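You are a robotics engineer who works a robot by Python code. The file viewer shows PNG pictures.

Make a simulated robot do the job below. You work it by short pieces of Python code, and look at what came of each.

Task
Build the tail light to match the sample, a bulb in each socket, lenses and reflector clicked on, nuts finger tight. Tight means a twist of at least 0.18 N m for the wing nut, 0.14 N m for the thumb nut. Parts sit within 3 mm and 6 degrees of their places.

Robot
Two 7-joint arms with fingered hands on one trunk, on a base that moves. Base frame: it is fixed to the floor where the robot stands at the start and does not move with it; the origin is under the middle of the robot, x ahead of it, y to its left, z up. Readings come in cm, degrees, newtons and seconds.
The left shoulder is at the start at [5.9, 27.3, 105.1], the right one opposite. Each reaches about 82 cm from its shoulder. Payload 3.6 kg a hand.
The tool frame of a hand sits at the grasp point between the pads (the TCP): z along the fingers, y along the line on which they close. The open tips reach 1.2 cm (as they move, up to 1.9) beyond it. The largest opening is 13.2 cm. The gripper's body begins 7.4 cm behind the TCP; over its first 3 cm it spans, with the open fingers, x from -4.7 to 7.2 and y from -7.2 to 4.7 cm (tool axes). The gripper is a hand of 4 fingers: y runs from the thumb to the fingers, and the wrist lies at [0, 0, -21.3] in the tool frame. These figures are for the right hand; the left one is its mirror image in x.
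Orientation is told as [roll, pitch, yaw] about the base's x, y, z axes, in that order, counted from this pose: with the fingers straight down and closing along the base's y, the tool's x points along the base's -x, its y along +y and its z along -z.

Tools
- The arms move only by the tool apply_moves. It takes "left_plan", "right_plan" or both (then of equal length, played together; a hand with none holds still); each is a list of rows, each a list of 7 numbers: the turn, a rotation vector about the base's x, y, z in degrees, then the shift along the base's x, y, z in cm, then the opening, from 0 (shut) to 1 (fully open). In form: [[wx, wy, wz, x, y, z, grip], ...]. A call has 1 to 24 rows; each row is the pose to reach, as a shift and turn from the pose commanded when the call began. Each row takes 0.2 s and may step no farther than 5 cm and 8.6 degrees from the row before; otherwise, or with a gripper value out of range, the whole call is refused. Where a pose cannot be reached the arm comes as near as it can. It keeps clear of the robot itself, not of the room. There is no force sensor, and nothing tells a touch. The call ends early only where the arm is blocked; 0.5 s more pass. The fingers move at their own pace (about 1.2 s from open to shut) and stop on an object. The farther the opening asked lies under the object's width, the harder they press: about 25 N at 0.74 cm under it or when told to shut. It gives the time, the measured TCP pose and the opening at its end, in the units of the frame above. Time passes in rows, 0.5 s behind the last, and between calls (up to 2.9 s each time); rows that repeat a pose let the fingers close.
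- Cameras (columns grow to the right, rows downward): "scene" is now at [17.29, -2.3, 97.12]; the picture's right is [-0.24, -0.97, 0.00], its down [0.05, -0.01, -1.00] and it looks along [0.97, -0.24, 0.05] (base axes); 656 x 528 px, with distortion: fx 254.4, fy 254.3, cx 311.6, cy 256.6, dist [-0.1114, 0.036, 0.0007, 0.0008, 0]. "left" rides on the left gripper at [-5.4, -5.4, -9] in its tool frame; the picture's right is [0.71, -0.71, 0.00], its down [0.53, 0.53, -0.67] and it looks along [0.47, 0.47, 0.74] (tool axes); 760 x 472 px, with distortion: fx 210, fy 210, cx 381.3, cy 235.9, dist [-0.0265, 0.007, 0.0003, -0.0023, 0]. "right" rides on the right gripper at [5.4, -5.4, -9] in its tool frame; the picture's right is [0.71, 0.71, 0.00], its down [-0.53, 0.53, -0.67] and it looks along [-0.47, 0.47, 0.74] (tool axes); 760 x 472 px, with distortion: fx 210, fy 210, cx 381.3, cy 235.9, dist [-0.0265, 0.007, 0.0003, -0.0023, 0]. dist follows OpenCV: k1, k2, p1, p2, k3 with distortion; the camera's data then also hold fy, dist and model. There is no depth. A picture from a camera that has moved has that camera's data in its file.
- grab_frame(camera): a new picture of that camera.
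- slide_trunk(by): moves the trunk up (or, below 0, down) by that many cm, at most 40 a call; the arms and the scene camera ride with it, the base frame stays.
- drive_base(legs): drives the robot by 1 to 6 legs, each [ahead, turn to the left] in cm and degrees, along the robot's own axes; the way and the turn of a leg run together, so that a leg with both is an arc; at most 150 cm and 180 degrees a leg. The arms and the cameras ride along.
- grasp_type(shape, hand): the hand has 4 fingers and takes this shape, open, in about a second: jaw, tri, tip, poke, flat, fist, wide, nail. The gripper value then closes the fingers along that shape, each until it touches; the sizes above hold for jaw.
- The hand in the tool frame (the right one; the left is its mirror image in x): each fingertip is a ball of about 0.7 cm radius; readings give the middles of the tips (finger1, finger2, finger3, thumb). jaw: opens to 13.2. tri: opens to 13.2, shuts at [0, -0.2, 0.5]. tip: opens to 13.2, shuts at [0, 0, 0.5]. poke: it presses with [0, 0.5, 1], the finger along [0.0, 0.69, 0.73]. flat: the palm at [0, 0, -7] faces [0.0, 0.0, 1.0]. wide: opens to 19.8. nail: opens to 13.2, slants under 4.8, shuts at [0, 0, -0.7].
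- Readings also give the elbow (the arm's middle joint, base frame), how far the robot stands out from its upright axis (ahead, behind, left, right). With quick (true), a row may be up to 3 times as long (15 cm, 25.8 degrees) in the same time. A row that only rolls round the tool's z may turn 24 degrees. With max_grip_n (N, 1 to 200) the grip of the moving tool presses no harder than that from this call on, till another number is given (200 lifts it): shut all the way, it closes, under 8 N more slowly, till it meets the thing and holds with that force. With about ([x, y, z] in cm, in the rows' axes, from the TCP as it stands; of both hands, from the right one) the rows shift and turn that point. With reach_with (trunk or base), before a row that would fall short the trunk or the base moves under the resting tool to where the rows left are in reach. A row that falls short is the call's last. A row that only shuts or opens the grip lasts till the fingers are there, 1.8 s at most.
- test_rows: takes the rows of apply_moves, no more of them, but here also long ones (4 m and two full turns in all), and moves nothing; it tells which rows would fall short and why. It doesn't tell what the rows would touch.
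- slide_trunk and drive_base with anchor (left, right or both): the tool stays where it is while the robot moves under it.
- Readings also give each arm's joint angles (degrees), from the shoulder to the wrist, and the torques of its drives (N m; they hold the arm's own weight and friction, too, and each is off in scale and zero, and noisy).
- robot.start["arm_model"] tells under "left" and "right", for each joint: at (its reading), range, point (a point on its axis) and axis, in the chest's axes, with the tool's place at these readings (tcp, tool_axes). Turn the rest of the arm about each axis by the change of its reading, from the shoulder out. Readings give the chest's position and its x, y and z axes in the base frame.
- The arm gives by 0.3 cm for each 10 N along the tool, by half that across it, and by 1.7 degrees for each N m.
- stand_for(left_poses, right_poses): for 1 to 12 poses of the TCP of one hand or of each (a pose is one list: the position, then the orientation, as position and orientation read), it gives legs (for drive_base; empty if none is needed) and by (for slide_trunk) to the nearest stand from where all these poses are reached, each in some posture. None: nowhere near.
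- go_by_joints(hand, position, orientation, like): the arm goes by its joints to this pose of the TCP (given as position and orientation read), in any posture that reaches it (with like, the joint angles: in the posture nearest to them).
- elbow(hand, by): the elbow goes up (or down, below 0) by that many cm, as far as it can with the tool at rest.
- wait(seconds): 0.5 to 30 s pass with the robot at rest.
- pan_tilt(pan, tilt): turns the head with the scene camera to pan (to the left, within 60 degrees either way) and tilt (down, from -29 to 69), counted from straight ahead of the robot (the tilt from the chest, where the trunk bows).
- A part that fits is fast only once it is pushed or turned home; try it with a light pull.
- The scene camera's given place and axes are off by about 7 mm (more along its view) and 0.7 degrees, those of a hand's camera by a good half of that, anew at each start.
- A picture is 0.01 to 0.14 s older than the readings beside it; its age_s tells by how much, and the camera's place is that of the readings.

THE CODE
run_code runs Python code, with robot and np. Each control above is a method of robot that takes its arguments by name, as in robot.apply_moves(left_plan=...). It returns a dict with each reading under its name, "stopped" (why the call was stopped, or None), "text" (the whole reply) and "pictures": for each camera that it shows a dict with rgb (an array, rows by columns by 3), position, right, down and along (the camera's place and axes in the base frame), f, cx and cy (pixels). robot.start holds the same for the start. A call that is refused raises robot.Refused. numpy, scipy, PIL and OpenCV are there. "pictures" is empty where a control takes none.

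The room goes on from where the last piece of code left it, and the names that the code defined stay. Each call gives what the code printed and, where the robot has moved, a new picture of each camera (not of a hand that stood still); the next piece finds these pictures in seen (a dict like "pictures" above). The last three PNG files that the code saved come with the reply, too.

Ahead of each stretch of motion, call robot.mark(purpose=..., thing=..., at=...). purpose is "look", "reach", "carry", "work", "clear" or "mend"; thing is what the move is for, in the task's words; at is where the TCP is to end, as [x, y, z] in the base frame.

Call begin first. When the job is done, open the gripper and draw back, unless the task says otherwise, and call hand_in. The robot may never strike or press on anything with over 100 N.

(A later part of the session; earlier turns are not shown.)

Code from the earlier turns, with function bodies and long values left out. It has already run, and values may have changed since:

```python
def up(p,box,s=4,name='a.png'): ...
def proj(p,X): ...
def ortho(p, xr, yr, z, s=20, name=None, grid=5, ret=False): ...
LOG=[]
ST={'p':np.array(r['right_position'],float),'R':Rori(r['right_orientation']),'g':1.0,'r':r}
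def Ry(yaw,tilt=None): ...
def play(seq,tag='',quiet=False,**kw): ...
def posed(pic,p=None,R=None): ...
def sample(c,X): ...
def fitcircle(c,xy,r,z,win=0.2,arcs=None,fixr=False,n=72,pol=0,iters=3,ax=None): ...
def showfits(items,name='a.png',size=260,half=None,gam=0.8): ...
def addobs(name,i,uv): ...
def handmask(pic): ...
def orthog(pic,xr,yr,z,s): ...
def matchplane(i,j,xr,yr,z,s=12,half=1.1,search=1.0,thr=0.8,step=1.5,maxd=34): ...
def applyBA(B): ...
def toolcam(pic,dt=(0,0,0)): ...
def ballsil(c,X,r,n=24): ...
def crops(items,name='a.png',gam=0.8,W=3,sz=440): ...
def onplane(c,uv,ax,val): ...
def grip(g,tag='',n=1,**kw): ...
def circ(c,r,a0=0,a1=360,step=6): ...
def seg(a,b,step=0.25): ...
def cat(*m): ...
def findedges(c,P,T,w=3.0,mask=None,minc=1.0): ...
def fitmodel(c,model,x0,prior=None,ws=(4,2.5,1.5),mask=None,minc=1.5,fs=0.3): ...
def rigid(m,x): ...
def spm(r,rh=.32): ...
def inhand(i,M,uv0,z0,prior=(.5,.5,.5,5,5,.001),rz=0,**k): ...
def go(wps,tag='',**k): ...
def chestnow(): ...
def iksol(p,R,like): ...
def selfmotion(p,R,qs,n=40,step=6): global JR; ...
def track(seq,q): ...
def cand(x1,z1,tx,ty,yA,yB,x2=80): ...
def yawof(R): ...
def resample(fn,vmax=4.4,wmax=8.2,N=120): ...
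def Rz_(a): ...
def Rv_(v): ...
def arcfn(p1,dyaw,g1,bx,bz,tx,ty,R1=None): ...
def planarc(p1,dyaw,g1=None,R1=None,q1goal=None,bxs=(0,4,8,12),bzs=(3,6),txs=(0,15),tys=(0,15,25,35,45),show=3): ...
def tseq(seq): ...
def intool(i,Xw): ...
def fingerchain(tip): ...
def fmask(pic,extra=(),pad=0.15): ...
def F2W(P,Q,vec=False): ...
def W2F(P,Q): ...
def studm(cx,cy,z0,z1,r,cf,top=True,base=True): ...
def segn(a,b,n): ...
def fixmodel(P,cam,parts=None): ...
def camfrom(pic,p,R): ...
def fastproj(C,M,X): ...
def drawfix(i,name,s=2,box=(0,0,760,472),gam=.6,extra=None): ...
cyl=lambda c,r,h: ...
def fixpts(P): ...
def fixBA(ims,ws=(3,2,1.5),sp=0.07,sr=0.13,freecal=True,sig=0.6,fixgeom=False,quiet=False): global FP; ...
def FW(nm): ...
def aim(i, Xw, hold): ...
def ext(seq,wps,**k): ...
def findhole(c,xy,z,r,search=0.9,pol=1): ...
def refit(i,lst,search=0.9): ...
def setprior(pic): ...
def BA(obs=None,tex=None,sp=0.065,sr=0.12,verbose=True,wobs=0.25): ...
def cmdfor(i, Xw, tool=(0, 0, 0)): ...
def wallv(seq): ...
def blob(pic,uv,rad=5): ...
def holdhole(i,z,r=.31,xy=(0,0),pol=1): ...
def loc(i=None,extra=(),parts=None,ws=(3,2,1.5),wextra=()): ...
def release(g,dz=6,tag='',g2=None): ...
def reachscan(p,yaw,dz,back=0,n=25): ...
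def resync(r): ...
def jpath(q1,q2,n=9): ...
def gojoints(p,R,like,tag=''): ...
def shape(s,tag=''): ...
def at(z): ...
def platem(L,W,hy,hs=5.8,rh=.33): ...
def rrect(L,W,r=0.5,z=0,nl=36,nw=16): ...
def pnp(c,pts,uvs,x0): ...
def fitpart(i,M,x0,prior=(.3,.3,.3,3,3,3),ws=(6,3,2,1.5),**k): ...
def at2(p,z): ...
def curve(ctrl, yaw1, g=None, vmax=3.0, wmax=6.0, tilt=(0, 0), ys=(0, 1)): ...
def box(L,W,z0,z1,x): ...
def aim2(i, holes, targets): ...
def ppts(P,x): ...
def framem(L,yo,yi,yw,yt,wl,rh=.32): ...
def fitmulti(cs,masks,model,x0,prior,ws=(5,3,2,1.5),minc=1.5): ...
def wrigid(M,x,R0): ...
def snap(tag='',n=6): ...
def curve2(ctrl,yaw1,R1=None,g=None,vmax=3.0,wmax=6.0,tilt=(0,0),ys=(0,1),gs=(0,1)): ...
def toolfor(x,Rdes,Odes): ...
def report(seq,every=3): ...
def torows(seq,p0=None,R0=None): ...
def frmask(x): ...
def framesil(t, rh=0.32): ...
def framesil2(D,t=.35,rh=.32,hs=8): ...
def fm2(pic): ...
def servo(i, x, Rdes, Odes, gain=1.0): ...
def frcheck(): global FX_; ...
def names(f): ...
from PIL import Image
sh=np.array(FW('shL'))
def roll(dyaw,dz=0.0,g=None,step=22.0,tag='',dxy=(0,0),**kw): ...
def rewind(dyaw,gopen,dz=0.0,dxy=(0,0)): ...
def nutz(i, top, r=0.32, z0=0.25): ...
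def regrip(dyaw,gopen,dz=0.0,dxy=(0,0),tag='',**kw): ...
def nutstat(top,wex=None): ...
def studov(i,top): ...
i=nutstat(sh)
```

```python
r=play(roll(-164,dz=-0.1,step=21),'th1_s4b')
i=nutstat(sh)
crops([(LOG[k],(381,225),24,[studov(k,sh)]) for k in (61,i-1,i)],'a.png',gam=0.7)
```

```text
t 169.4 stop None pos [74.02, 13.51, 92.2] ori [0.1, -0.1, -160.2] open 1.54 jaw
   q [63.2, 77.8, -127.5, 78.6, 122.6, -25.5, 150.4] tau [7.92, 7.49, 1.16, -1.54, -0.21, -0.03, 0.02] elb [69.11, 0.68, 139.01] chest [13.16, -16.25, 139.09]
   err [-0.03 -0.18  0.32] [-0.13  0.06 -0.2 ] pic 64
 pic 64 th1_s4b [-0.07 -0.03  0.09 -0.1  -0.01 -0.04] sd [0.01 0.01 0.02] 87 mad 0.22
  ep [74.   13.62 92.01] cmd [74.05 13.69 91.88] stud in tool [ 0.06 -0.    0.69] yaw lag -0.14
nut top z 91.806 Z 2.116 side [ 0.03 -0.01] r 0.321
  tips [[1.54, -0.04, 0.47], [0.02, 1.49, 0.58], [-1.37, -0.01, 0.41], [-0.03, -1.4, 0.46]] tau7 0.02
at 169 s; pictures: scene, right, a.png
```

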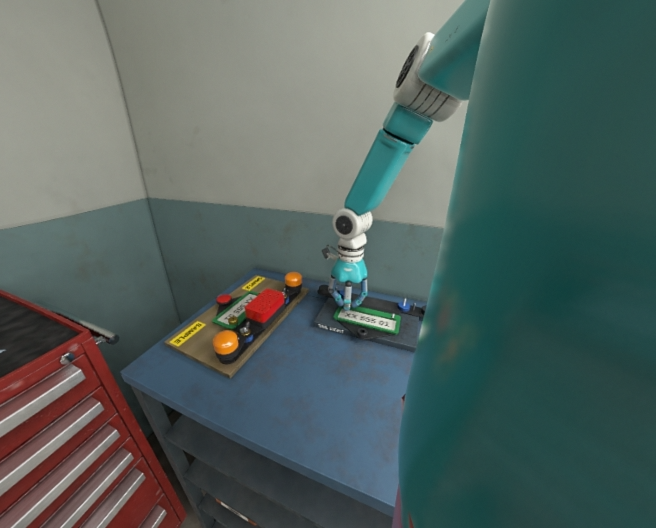

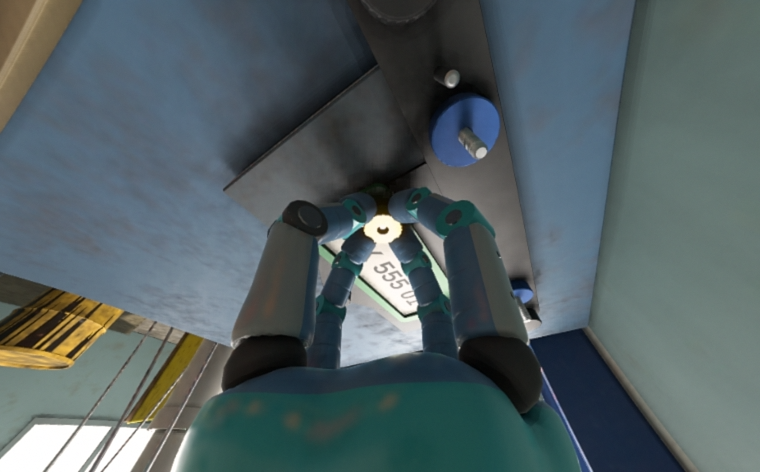

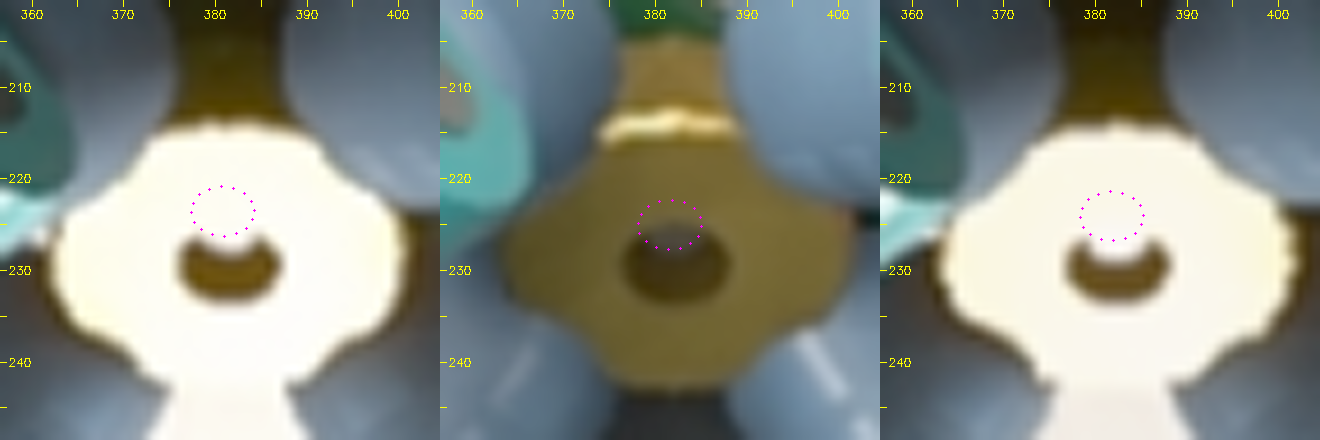

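```python
import cv2
from scipy.ndimage import map_coordinates
def polar(c,ctr,z,r0=0.7,r1=1.3,nr=60,na=720):
    a=np.radians(np.arange(na)*360/na);rr=np.linspace(r1,r0,nr)
    X=np.stack([ctr[0]+np.outer(rr,np.cos(a)),ctr[1]+np.outer(rr,np.sin(a)),np.full((nr,na),z)],-1).reshape(-1,3)
    uv=np.array(proj(c,X));im=c['rgb'].astype(np.float32)
    return np.stack([map_coordinates(im[...,k],[uv[:,1],uv[:,0]],order=3).reshape(nr,na) for k in range(3)],-1)
rows=[]
c=posed(LOG[14]);f=findhole(c,(51.85,-56.15),89.65,0.32,0.5,pol=1);rows.append(polar(c,f['c'],89.65))
for k in (54,55,56,58,59,60,61,62,63,64):
    c=toolcam(LOG[k]);f=fitcircle(c,(0.03,0.0),1.03,0.25,win=0.2,arcs=[(35,55),(125,145),(215,235),(305,325)])
    print(k,f['c'],round(f['r'],3))
    rows.append(polar(c,f['c'],0.25))
im=np.vstack([np.vstack([r_,np.zeros((3,720,3))]) for r_ in rows])
im=255*(np.clip(im,0,255)/255)**0.8
Image.fromarray(im.astype(np.uint8)).resize((1800,int(im.shape[0]*1.5)),Image.BICUBIC).save('a.png')
```

```text
54 [0.03 0.03 0.25] 1.073
55 [0.01 0.04 0.25] 1.088
56 [0.01 0.01 0.25] 1.068
58 [0.09 0.06 0.25] 1.059
59 [0.09 0.01 0.25] 1.069
60 [ 0.02 -0.07  0.25] 1.087
61 [ 0.02 -0.    0.25] 1.058
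62 [0.16 0.05 0.25] 1.059
63 [ 0.08 -0.    0.25] 1.099
64 [0.06 0.05 0.25] 1.059
at 169 s; pictures: a.png
```

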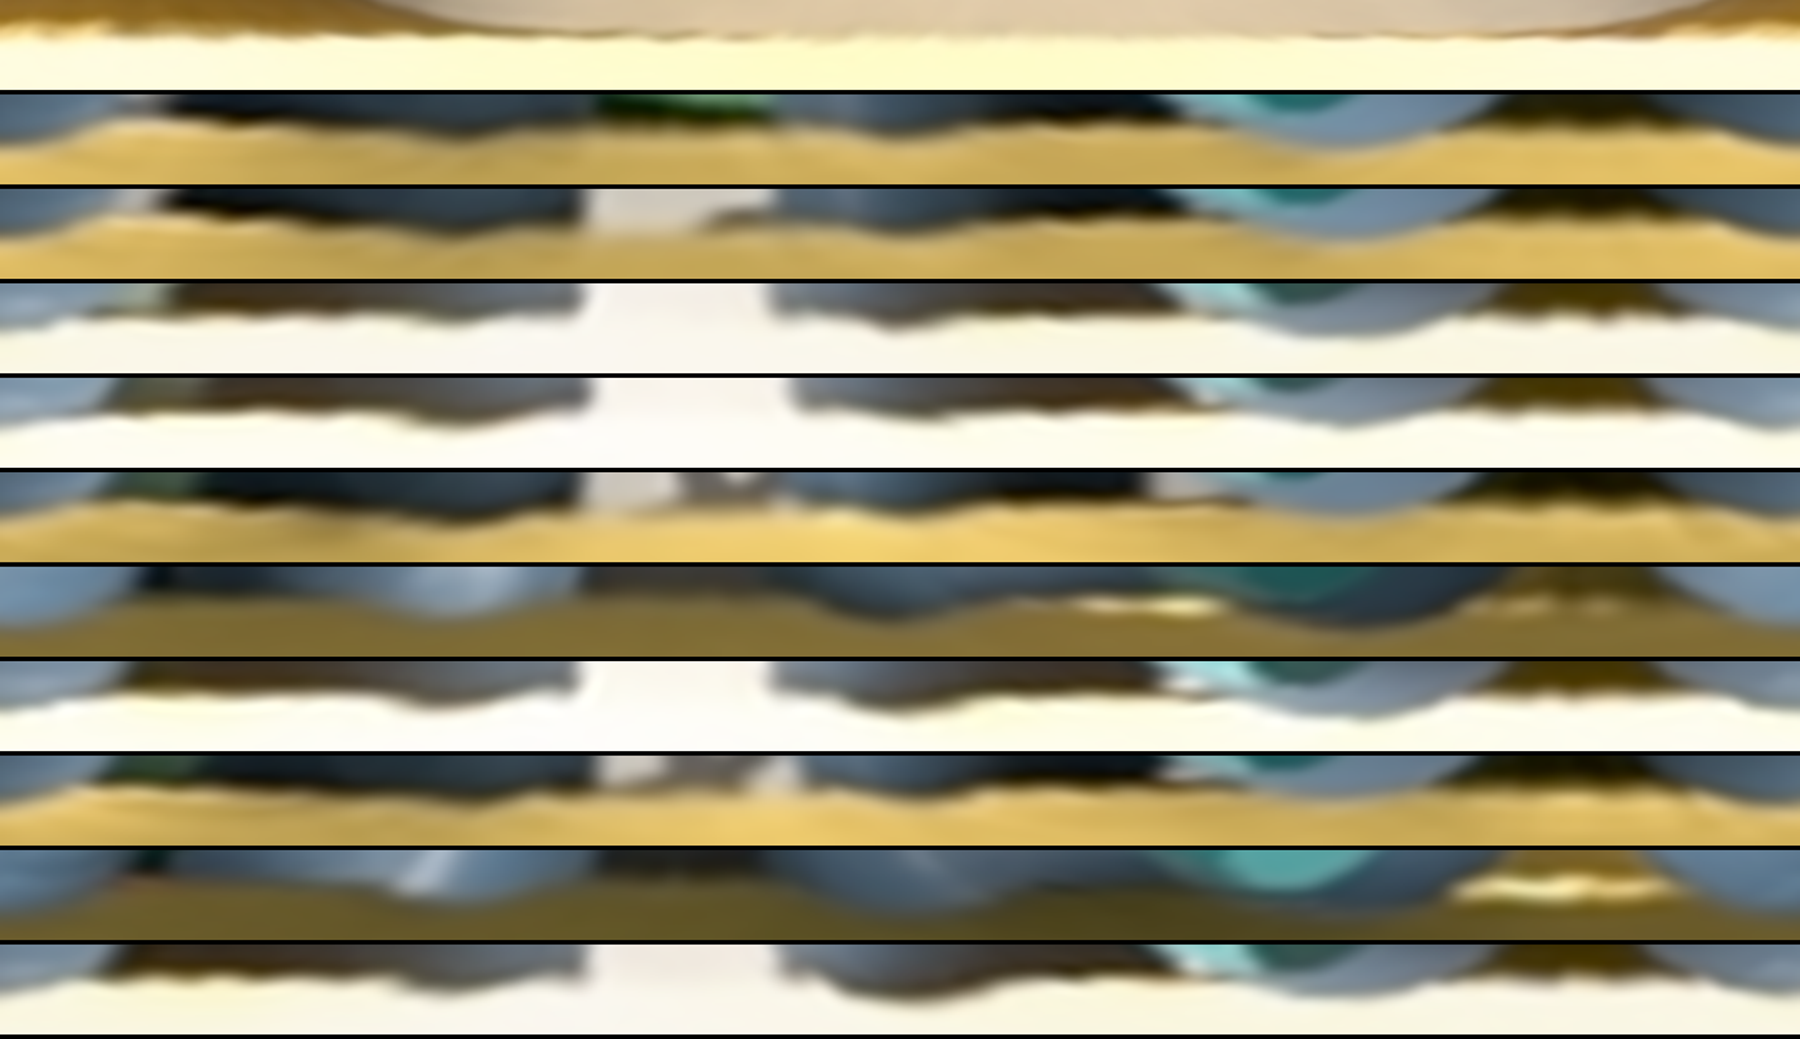

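```python
r=play(roll(-5.3),'th1_t1')
i=nutstat(sh)
def knurl(ks,name='a.png',ctr=None):
    rows=[]
    for k in ks:
        c=toolcam(LOG[k]);f=fitcircle(c,(0.03,0.0),1.03,0.25,win=0.2,arcs=[(35,55),(125,145),(215,235),(305,325)])
        rows.append(polar(c,f['c'] if ctr is None else ctr,0.25,r0=0.85,r1=1.25))
    im=np.vstack([np.vstack([r_,np.zeros((3,720,3))]) for r_ in rows])
    Image.fromarray(np.clip(im,0,255).astype(np.uint8)).resize((1800,int(im.shape[0]*2.5)),Image.BICUBIC).save(name)
knurl([64,i],ctr=(0.06,0.05))
crops([(LOG[k],(381,228),24) for k in (64,i)],'b.png',gam=1.5,W=2,sz=700)
```

```text
t 170.1 stop None pos [74.01, 13.5, 92.19] ori [0.2, -0.1, -165.5] open 1.5 jaw
   q [63.8, 77.6, -128.5, 78.8, 123.1, -24.9, 155.6] tau [7.35, 6.59, 0.89, -0.38, -0.03, -0.35, 0.03] elb [69.21, 0.76, 139.31] chest [13.17, -16.24, 139.09]
   err [-0.04 -0.19  0.31] [-0.22  0.05 -0.2 ] pic 65
 pic 65 th1_t1 [-0.05 -0.04  0.06  0.01 -0.06 -0.08] sd [0.01 0.01 0.02] 110 mad 0.17
  ep [74.   13.62 92.  ] cmd [74.05 13.69 91.88] stud in tool [ 0.07 -0.01  0.67] yaw lag -0.18
nut top z 91.79 Z 2.1 side [ 0.04 -0.02] r 0.324
  tips [[1.54, -0.04, 0.47], [-0.03, 1.55, 0.59], [-1.37, -0.01, 0.41], [-0.03, -1.4, 0.46]] tau7 0.03
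at 170 s; pictures: scene, right, a.png, b.png
```

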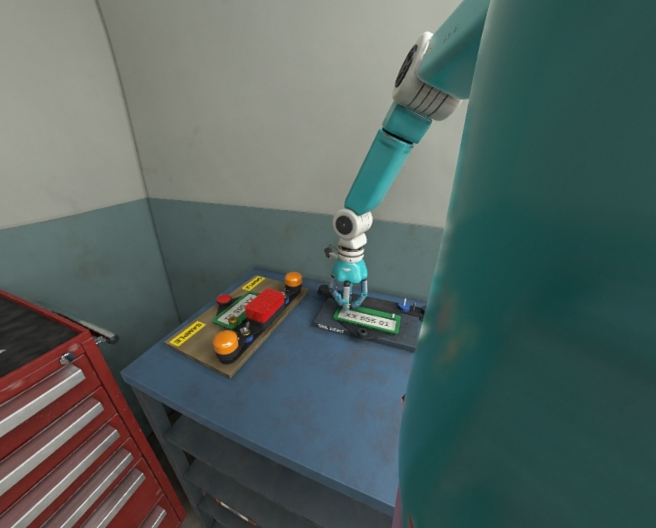

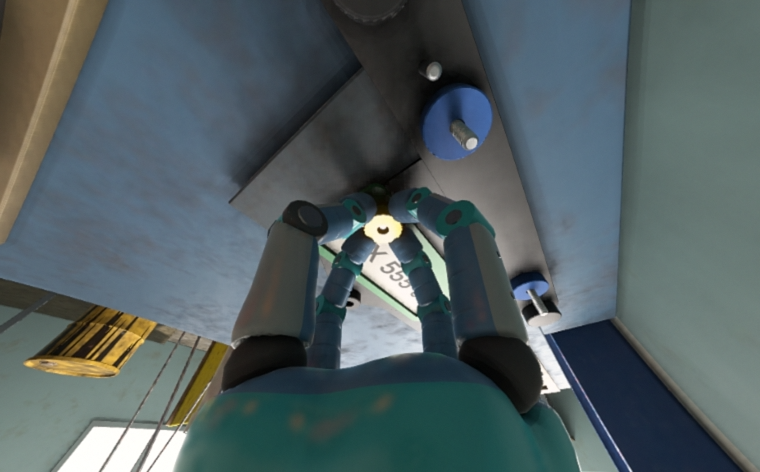

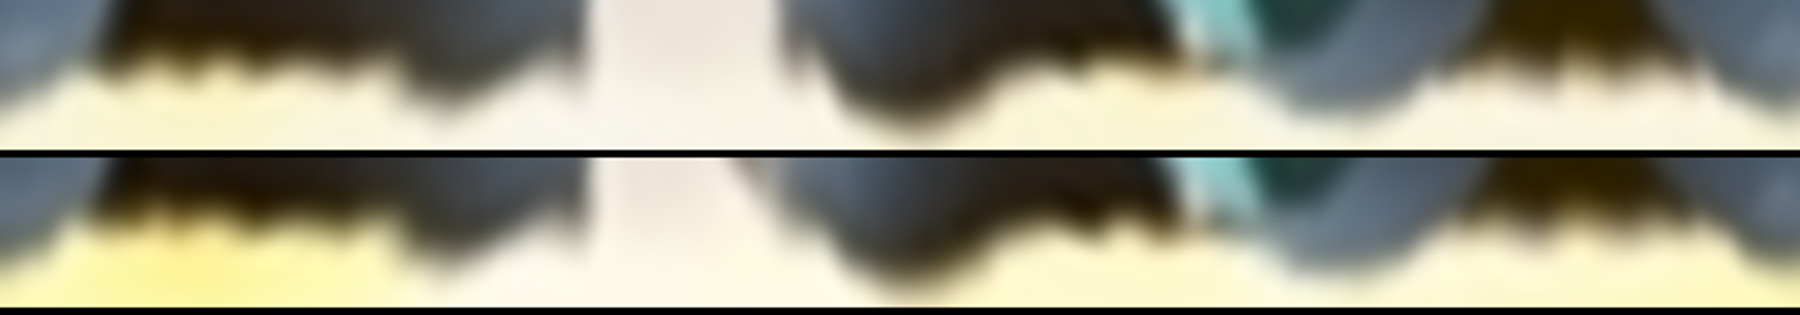

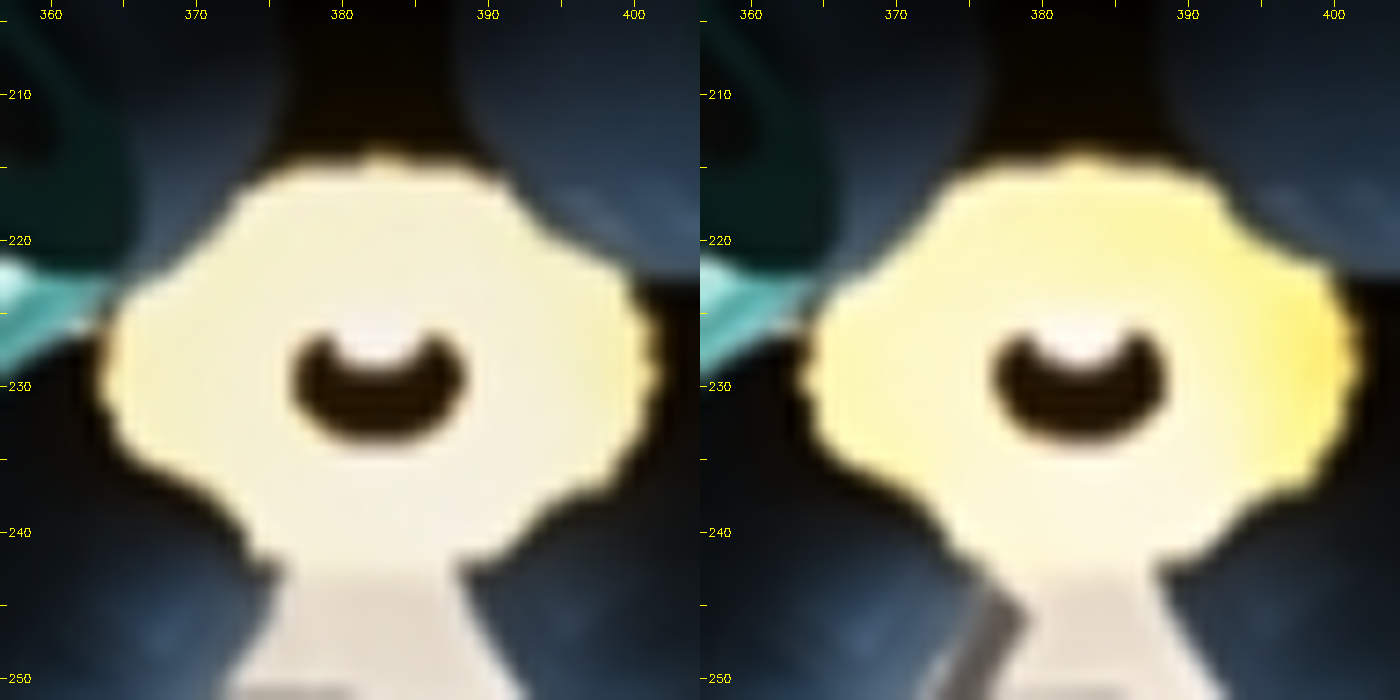

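```python
shR=np.array(FW('shR'))
a=np.arange(24)*np.pi/12;ring=np.c_[np.cos(a),np.sin(a),0*a]
items=[]
for k in (54,55,60,63):
    c=posed(LOG[k]);ov=[proj(c,np.r_[shR[:2],89.69+Z][None]+0.3*ring) for Z in (1.63,0.8,0.6,0.4)]
    items.append((LOG[k],proj(c,shR-[0,0,0.5]).ravel(),16 if k!=63 else 34,ov))
crops(items,'a.png',gam=0.8,W=2,sz=660)
```

```text
at 170 s; pictures: a.png
```

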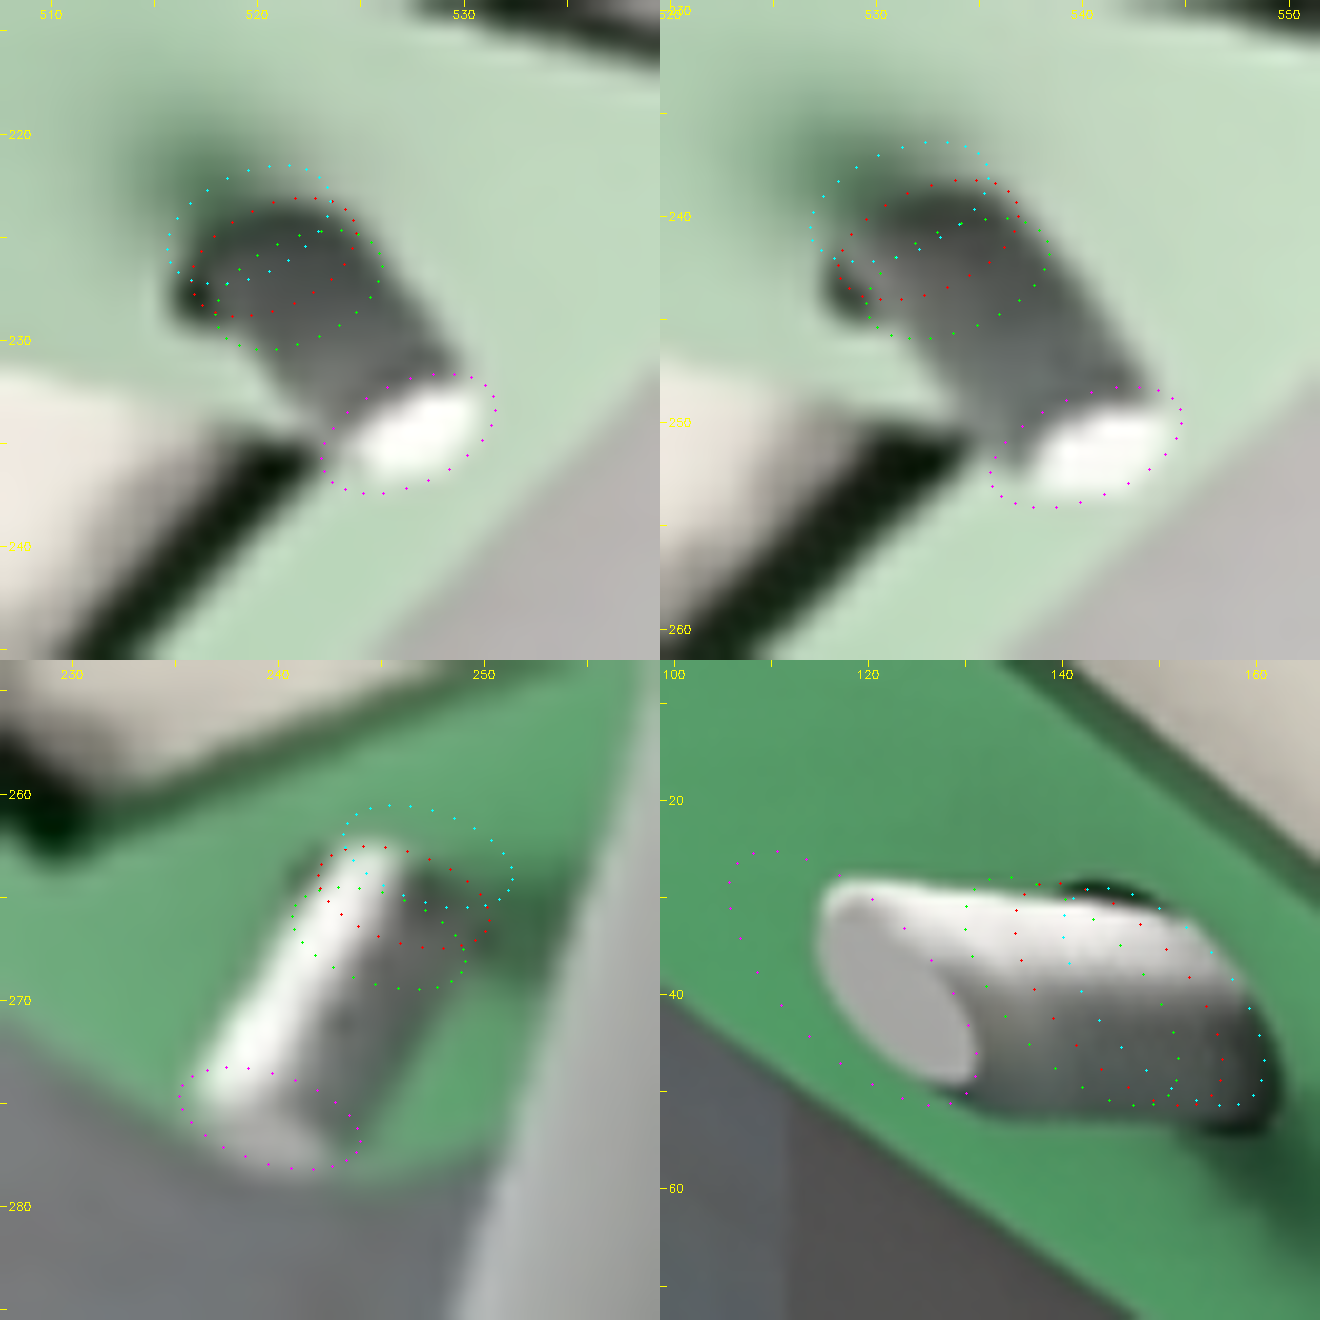

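```python
def stroke(top,zc,back,fwd,feed,tag,gopen=0.22,wex=None,stat=True,**kw):
    r=regrip(back,gopen,dz=zc-ST['p'][2],tag='',quiet=True,**kw)
    if r['stopped']: return None
    r=play(roll(-fwd,dz=-feed,step=23.5),tag)
    if r['stopped']: return None
    return nutstat(top,wex) if stat else len(LOG)-1
print(tseq(rewind(331,0.22,0.12)))
i1=stroke(sh,92.0,331,348,0.1,'th1_s5')
print(ST['r']["right joints allow a turn about the tool's z of"])
if i1 and abs(ST['r']['right_joint torques'][6])<0.12:
    i2=stroke(sh,91.9,348,348,0.1,'th1_s6')
crops([(LOG[k],(381,228),24,[studov(k,sh)]) for k in range(65,len(LOG))][-6:],'b.png',gam=1.0)
```

```text
True
t 179.5 stop None pos [73.96, 13.57, 92.17] ori [0.0, 0.1, 177.8] open 1.72 jaw
   q [63.5, 76.9, -128.9, 78.2, 124.1, -24.4, 171.7] tau [7.95, 7.86, 2.05, -1.0, 0.05, -0.21, -0.06] elb [69.0, 0.97, 139.17] chest [13.22, -16.24, 139.4]
   err [-0.09 -0.12  0.27] [-0.  -0.1  0.1] pic 66
 pic 66 th1_s5 [-0.03 -0.06  0.03  0.12  0.06  0.01] sd [0.   0.01 0.01] 170 mad 0.27
  ep [74.02 13.61 91.92] cmd [74.05 13.69 91.9 ] stud in tool [ 0.04 -0.03  0.6 ] yaw lag 0.06
nut top z 91.642 Z 1.952 side [ 0.05 -0.05] r 0.327
  tips [[1.54, -0.04, 0.47], [-0.03, 1.55, 0.59], [-1.36, 0.07, 0.52], [-0.03, -1.4, 0.46]] tau7 -0.06
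[10.0, -350.0]
t 188.8 stop None pos [74.13, 13.58, 92.08] ori [-0.1, 0.1, 177.9] open 1.77 jaw
   q [63.3, 77.6, -128.0, 78.5, 122.8, -24.9, 172.3] tau [7.49, 6.0, 2.44, -0.39, 0.47, -0.26, 0.19] elb [69.04, 1.04, 138.94] chest [13.17, -16.2, 139.05]
   err [ 0.08 -0.11  0.28] [ 0.1 -0.1  0.2] pic 67
 pic 67 th1_s6 [ 0.01 -0.04  0.07  0.12  0.03  0.13] sd [0.01 0.01 0.02] 168 mad 0.36
  ep [74.11 13.64 91.91] cmd [74.05 13.69 91.8 ] stud in tool [-0.06  0.    0.58] yaw lag 0.23
nut top z 91.555 Z 1.865 side [ 0.04 -0.04] r 0.326
  tips [[1.4, -0.1, 0.52], [-0.08, 1.57, 0.53], [-1.52, 0.04, 0.32], [-0.03, -1.32, 0.38]] tau7 0.19
at 189 s; pictures: scene, right, b.png
```

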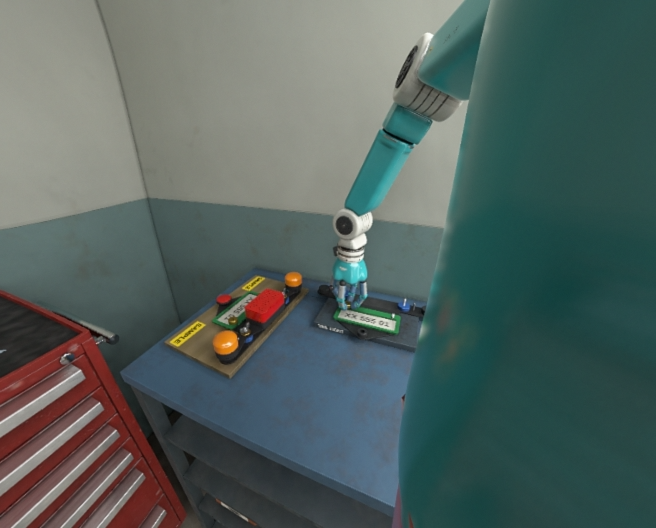

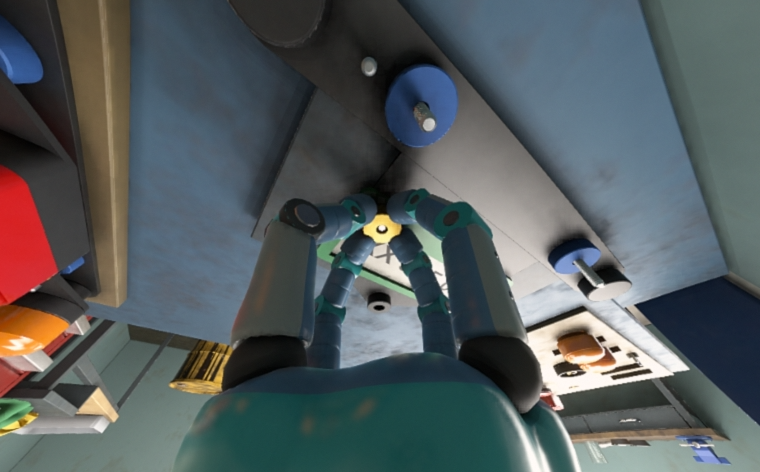

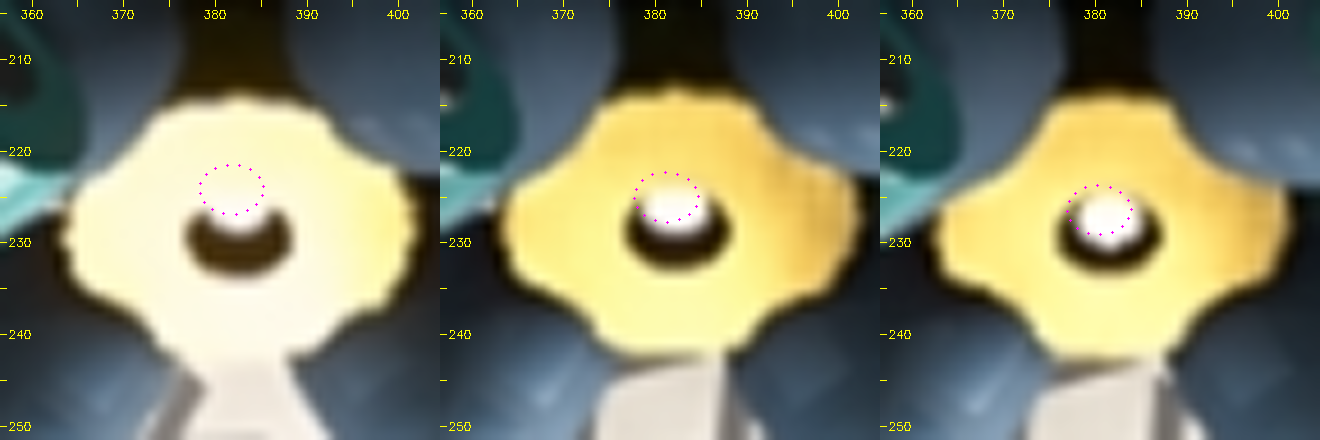

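```python
def tau7(n=4):
    v=[]
    for k in range(n):
        r=robot.wait(seconds=0.5);v.append(r['right_joint torques'][6])
    print('tau7',v,round(np.mean(v),3),r['right_orientation']);return np.mean(v)
tau7(4)
print([ (k,LOG[k]['r']['right_joint torques'][6]) for k in range(0,len(LOG)) if 'r' in LOG[k] and LOG[k]['r']])
```

```text
tau7 [0.07, 0.12, 0.13, 0.12] 0.11 [0.0, 0.1, 178.0]
[(0, -0.05), (1, -0.05), (2, 0.0), (3, -0.03), (4, 0.0), (5, -0.04), (6, 0.02), (7, -0.06), (8, 0.03), (9, 0.01), (10, -0.02), (11, 0.01), (12, -0.08), (13, -0.06), (14, -0.04), (15, -0.04), (16, 0.01), (17, -0.05), (18, 0.01), (19, 0.0), (20, -0.03), (21, -0.02), (22, -0.02), (23, 0.01), (24, -0.08), (25, -0.07), (26, -0.03), (27, -0.04), (28, 0.0), (29, -0.08), (30, -0.07), (31, 0.01), (32, 0.01), (33, -0.02), (34, -0.06), (35, -0.08), (36, -0.04), (37, 0.02), (38, -0.04), (39, -0.06), (40, -0.03), (41, -0.08), (42, -0.05), (43, -0.08), (44, -0.05), (45, -0.07), (46, 0.02), (47, 0.01), (48, 0.01), (49, -0.07), (50, -0.04), (51, -0.06), (52, -0.08), (53, -0.05), (54, -0.06), (55, 0.01), (56, 0.0), (57, -0.07), (58, 0.01), (59, -0.02), (60, -0.05), (61, 0.04), (62, -0.09), (63, 0.01), (64, 0.02), (65, 0.03), (66, -0.06), (67, 0.19)]
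at 191 s; pictures: scene
```

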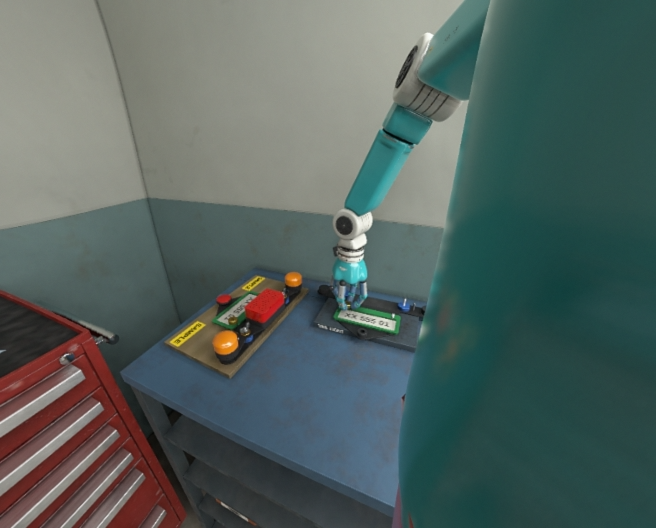

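```python
r=regrip(92,0.22,dz=0.04,tag='',quiet=True,max_grip_n=22)
print(r['right_opening'],r['right_joint torques'][6])
r=play(roll(-25,step=13),'th1_snug')
i=nutstat(sh)
tau7(3)
crops([(LOG[k],(381,228),24,[studov(k,sh)]) for k in (67,i)],'b.png',gam=1.0,W=2)
```

```text
1.6 0.0
t 195.1 stop None pos [73.98, 13.96, 92.12] ori [0.0, 0.1, -115.0] open 1.7 jaw
   q [56.4, 80.3, -115.6, 79.1, 112.8, -29.6, 110.5] tau [6.86, 9.69, 1.24, -1.11, 0.36, -0.84, 0.34] elb [69.87, -1.05, 138.0] chest [13.19, -16.05, 138.78]
   err [-0.07  0.27  0.28] [ 0.09 -0.04  0.3 ] pic 68
 pic 68 th1_snug [ 0.    0.03 -0.02 -0.11 -0.01  0.25] sd [0.01 0.01 0.01] 96 mad 0.40
  ep [74.04 13.91 91.86] cmd [74.05 13.69 91.84] stud in tool [-0.23  0.13  0.54] yaw lag 0.4
nut top z 91.573 Z 1.883 side [0.02 0.01] r 0.328
  tips [[1.07, -0.06, 0.42], [-0.03, 1.73, 0.53], [-1.67, 0.05, 0.38], [-0.07, -1.11, 0.39]] tau7 0.34
tau7 [0.29, 0.29, 0.28] 0.287 [0.0, 0.1, -115.0]
at 197 s; pictures: scene, right, b.png
```

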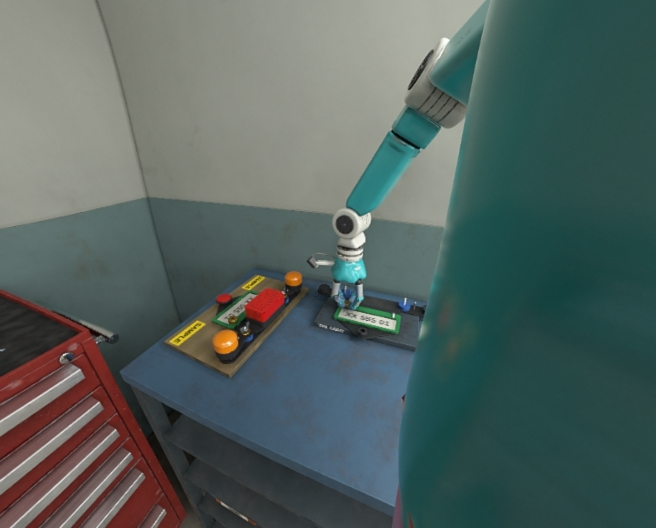

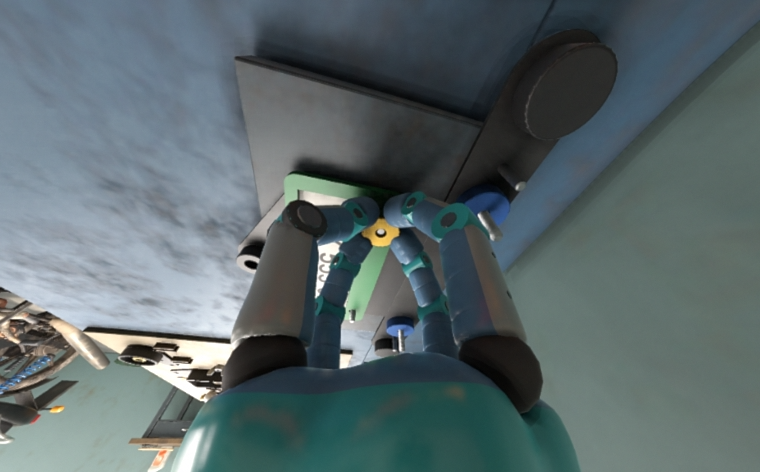

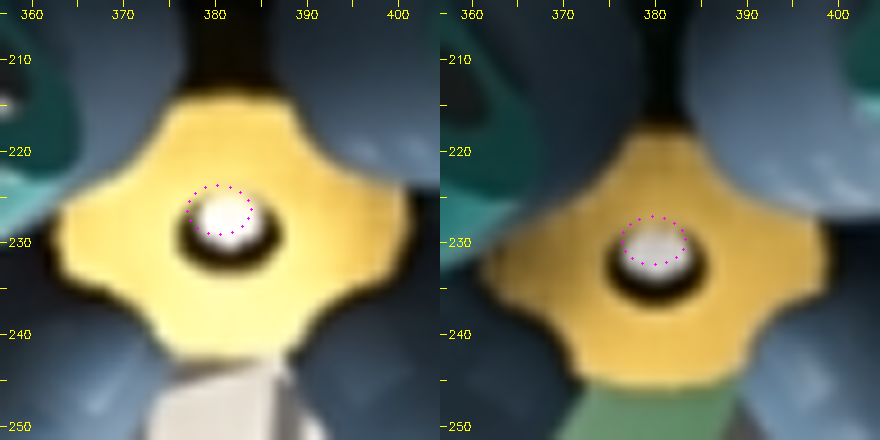

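```python
print(LOG[13]['cp0'],yawof(LOG[13]['cR0']),LOG[13]['r']['right_joint angles'],LOG[13]['r']['chest position'])
c=posed(LOG[13]);f=findhole(c,(51.85,-56.15),89.65,0.32,0.5,pol=1);print(f['c'])
ortho(posed(LOG[13]),(44,66),(-68,-42),89.0,s=40,name='a.png',grid=2)
p0=ST['p'].copy();pt=np.array([51.85,-56.15,94.0])
for yw in (-150,-60,30,-240):
    dy=yw-(-115.3)
    seq=curve2([p0+np.array([0,0,7]),np.array([66,-5,100]),np.array([62,-40,100]),pt+np.array([0,0,5]),pt],dy,R1=Ry(yw),g=0.25,vmax=4.2,wmax=7,ys=(0.1,0.95))
    print('yaw',yw);report(seq,6)
```

```text
[ 51.42 -49.5   93.  ] 105.0 [-39.5, 78.4, -120.7, 114.4, 104.0, 72.9, -152.0] [13.25, -16.28, 127.21]
[ 51.86 -56.19  89.65]
yaw -150
right hand would fall short: row 8, 9, 10, 11, 12, 13, 14, 15, 16, 17, 18, 19, 20 (row 8: joint 3, 7 at its end (1 is at the shoulder); short by 2.1 cm and 1.0 degrees; another posture of the arm reaches the last pose; with reach_with the robot looks for a place from which the rows are in reach)
rows 20 test False maxstep [29. 26. 12. 11. 84. 53. 79.] wall [36.6 42.3] ikerr 5.61
[[  59.   84. -117.   84.  110.  -30.  113.    0.   70.   -2.  140.]
 [  67.  114. -144.  125.   44.  -20.  172.    0.   71.  -16.  148.]
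 [  15.   96. -146.  126.  117.   49.   93.    0.   73.  -16.  140.]
 [ -28.   57. -136.   90.  118.   78.  117.    0.   65.  -30.  124.]
 [ -29.   54. -134.   86.  119.   76.  119.    0.   64.  -31.  123.]]
yaw -60
right hand would fall short: row 10, 11, 12, 13, 14, 15, 16, 17, 18, 19, 20 (row 10: joint 3, 7 at its end (1 is at the shoulder); short by 3.2 cm and 2.0 degrees; another posture of the arm reaches the last pose; with reach_with the robot looks for a place from which the rows are in reach)
rows 20 test False maxstep [95. 21. 90. 11. 23. 14. 16.] wall [36.6 42.3] ikerr 7.83
[[  59.   84. -117.   84.  110.  -30.  113.    0.   70.   -2.  140.]
 [  57.  113. -134.  126.   43.  -20.  144.    0.   71.  -16.  148.]
 [  34.  114. -147.  133.  -17.  -21.  172.    6.   71.  -18.  149.]
 [ -66.   67.  -72.  101.  -63.  -44.  172.    4.   64.  -38.  137.]
 [ -66.   64.  -71.   97.  -65.  -42.  172.    4.   63.  -39.  136.]]
yaw 30
rows 24 test True maxstep [10.  7.  8.  8. 28. 10. 18.] wall [36.6 42.3] ikerr 0.01
[[  59.   84. -117.   84.  110.  -30.  113.    0.   71.   -2.  140.]
 [  60.  108. -129.  119.   64.  -23.  109.    0.   72.  -13.  147.]
 [  29.  106. -147.  130.  -54.  -34.  168.    0.   72.  -16.  145.]
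 [ -15.   67. -144.  105.  -63.  -78.  144.    0.   69.  -24.  126.]
 [ -25.   50. -143.   86.  -56.  -81.  122.    0.   63.  -30.  121.]]
yaw -240
right hand would fall short: row 14, 15, 16, 17, 18, 19, 20, 21, 22 (row 14: the arm would meet the robot's body; short by 3.5 cm and 5.0 degrees; another posture of the arm reaches the last pose; with reach_with the robot looks for a place from which the rows are in reach)
rows 22 test False maxstep [ 99.  21. 102.   8.  11.  15.  14.] wall [36.6 42.3] ikerr 0.01
[[  59.   84. -117.   84.  110.  -30.  113.    0.   71.   -2.  140.]
 [ -64.   89.    8.  121.   66.  -42.  172.    0.   71.  -25.  142.]
 [ -66.   -5.   51.  129.   49.  -87.  125.    0.   35.  -43.  124.]
 [ -66.  -20.   75.   99.   58.  -81.  115.    0.   28.  -40.  124.]
 [ -63.  -19.   78.   86.   59.  -77.  120.    0.   29.  -40.  123.]]
at 197 s; pictures: scene, a.png
```

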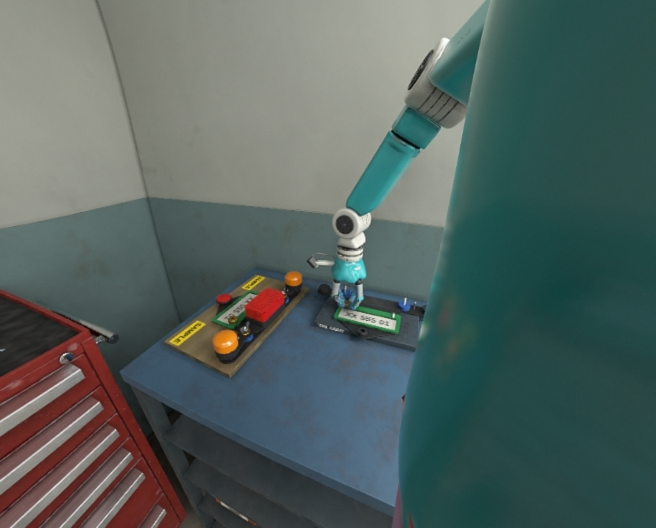

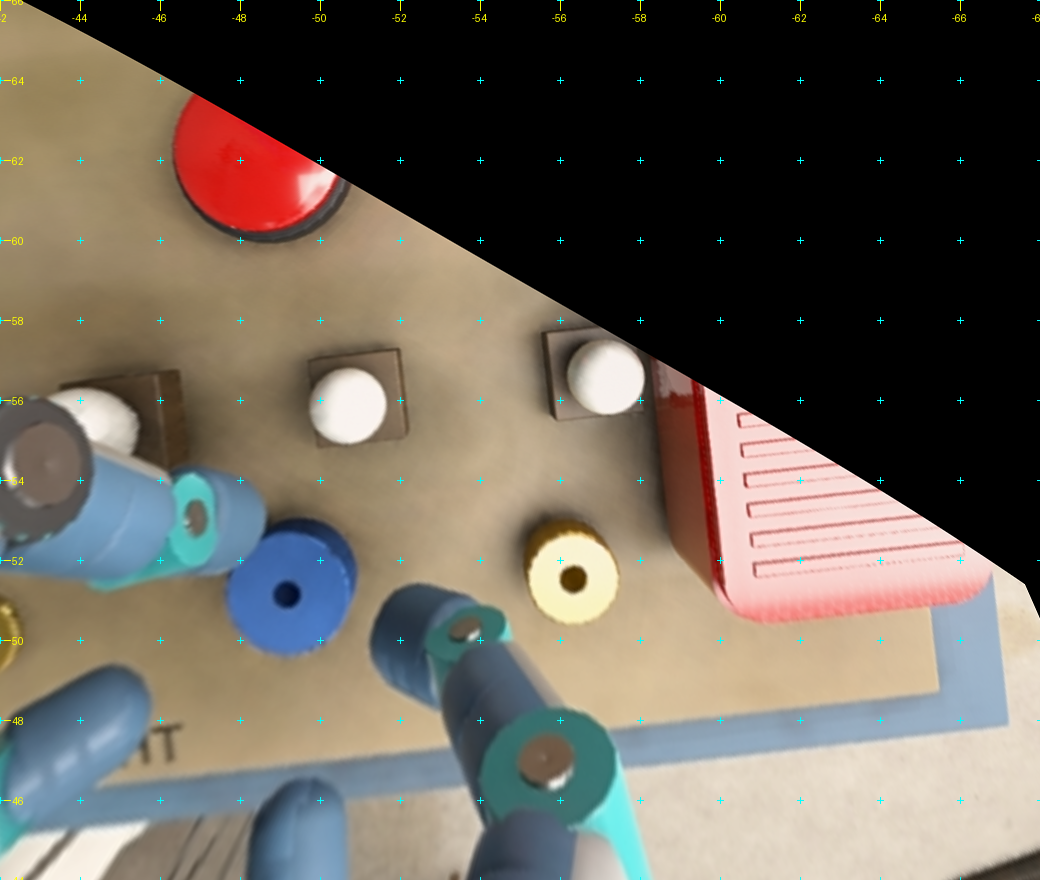

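```python
p0=ST['p'].copy();R0=ST['R'].copy();pt=np.array([51.9,-56.1,94.6])
sv=dict(ST)
pre=[(p0.copy(),R0,0.24),(p0+[0,0,0.8],R0,0.24)]
ST.update(p=pre[-1][0].copy(),g=0.24)
s2=curve2([p0+np.array([0,0,8]),np.array([66,-5,100]),np.array([60,-40,100]),pt+np.array([0,0,5]),pt],180.3,R1=Ry(65),g=0.2,vmax=4.2,wmax=7.8,ys=(0.03,0.95))
ST.update(sv)
seq=pre+s2
report(seq,3)
print(tseq(seq[:14]))
for s in seq[:8]: print(s[0].round(1),round(yawof(s[1])))
```

```text
rows 27 test True maxstep [11.  8.  8.  6. 27. 11. 16.] wall [36.9 42.6] ikerr 0.01
[[  56.   80. -116.   79.  113.  -29.  110.    0.   70.   -1.  138.]
 [  60.   87. -117.   87.  107.  -31.  106.    0.   71.   -3.  141.]
 [  62.   97. -121.  103.   91.  -29.   95.    0.   72.   -8.  144.]
 [  59.  109. -126.  120.   65.  -24.   90.    0.   72.  -14.  147.]
 [  53.  116. -141.  131.   14.  -19.  105.    0.   71.  -18.  149.]
 [  28.  106. -147.  131.  -53.  -35.  142.    0.   72.  -16.  145.]
 [   2.   84. -147.  121.  -65.  -65.  131.    0.   72.  -18.  134.]
 [ -15.   66. -145.  106.  -63.  -79.  113.    0.   69.  -24.  126.]
 [ -23.   55. -144.   93.  -59.  -83.   94.    0.   65.  -29.  123.]
 [ -25.   51. -144.   87.  -56.  -82.   87.    0.   63.  -30.  121.]]
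True
[74.1 13.7 91.8] -115
[74.1 13.7 92.6] -115
[73.9 13.4 94. ] -113
[73.6 12.5 95.1] -105
[73.  11.  96.1] -97
[72.3  9.1 96.9] -90
[71.5  6.6 97.5] -82
[70.6  3.7 98.1] -74
at 197 s; pictures: scene
```

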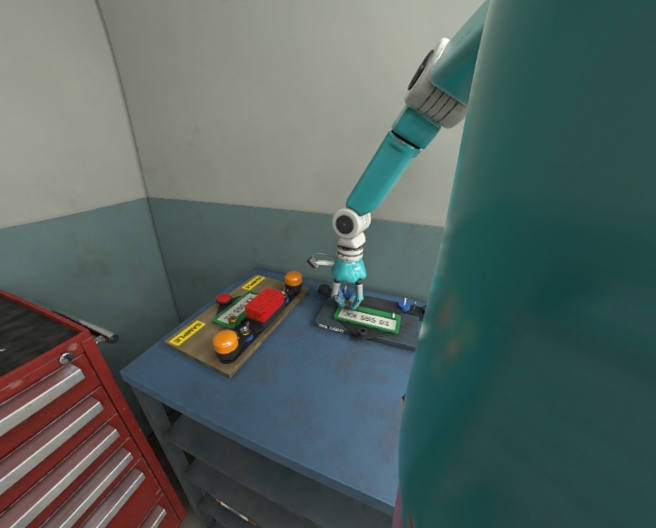

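```python
robot.mark(purpose='clear',thing='first thumb nut',at=[float(v) for v in seq[2][0]])
r=play(seq[:3],'th1_rel',max_grip_n=12)
i=len(LOG)-1
up(LOG[i],(280,140,480,300),5,'a.png')
robot.mark(purpose='reach',thing='second thumb nut',at=[51.9,-56.2,89.9])
assert tseq(seq[3:])
r=play(seq[3:],'th2_hover')
i=len(LOG)-1
c=posed(LOG[i]);f=findhole(c,(51.86,-56.19),89.65,0.32,0.6,pol=1);print(f['c'],f['r'])
ortho(c,(44,66),(-68,-42),89.65,s=40,name='b.png',grid=2)
```

```text
t 198.5 stop None pos [73.96, 13.18, 94.2] ori [0.1, -0.3, -113.0] open 3.12 jaw
   q [58.9, 83.3, -116.8, 82.8, 110.8, -30.7, 110.2] tau [7.97, 8.41, 2.95, -0.85, 0.11, -0.11, -0.08] elb [70.4, -1.99, 140.08] chest [13.24, -16.35, 139.39]
   err [ 0.04 -0.19  0.18] [-0.32  0.03  0.02] pic 69
t 203.9 stop None pos [51.87, -56.3, 94.98] ori [0.1, 0.0, 64.8] open 2.67 jaw
   q [-36.6, 59.7, -121.6, 87.2, -68.2, -69.8, 80.2] tau [-9.94, 7.46, -4.76, 1.61, 0.14, 0.05, 0.01] elb [64.77, -32.92, 127.31] chest [13.22, -16.35, 139.3]
   err [-0.03 -0.2   0.38] [ 0.04  0.09 -0.2 ] pic 70
[ 51.89 -56.2   89.65] 0.3259726363242463
at 204 s; pictures: scene, right, a.png, b.png
```

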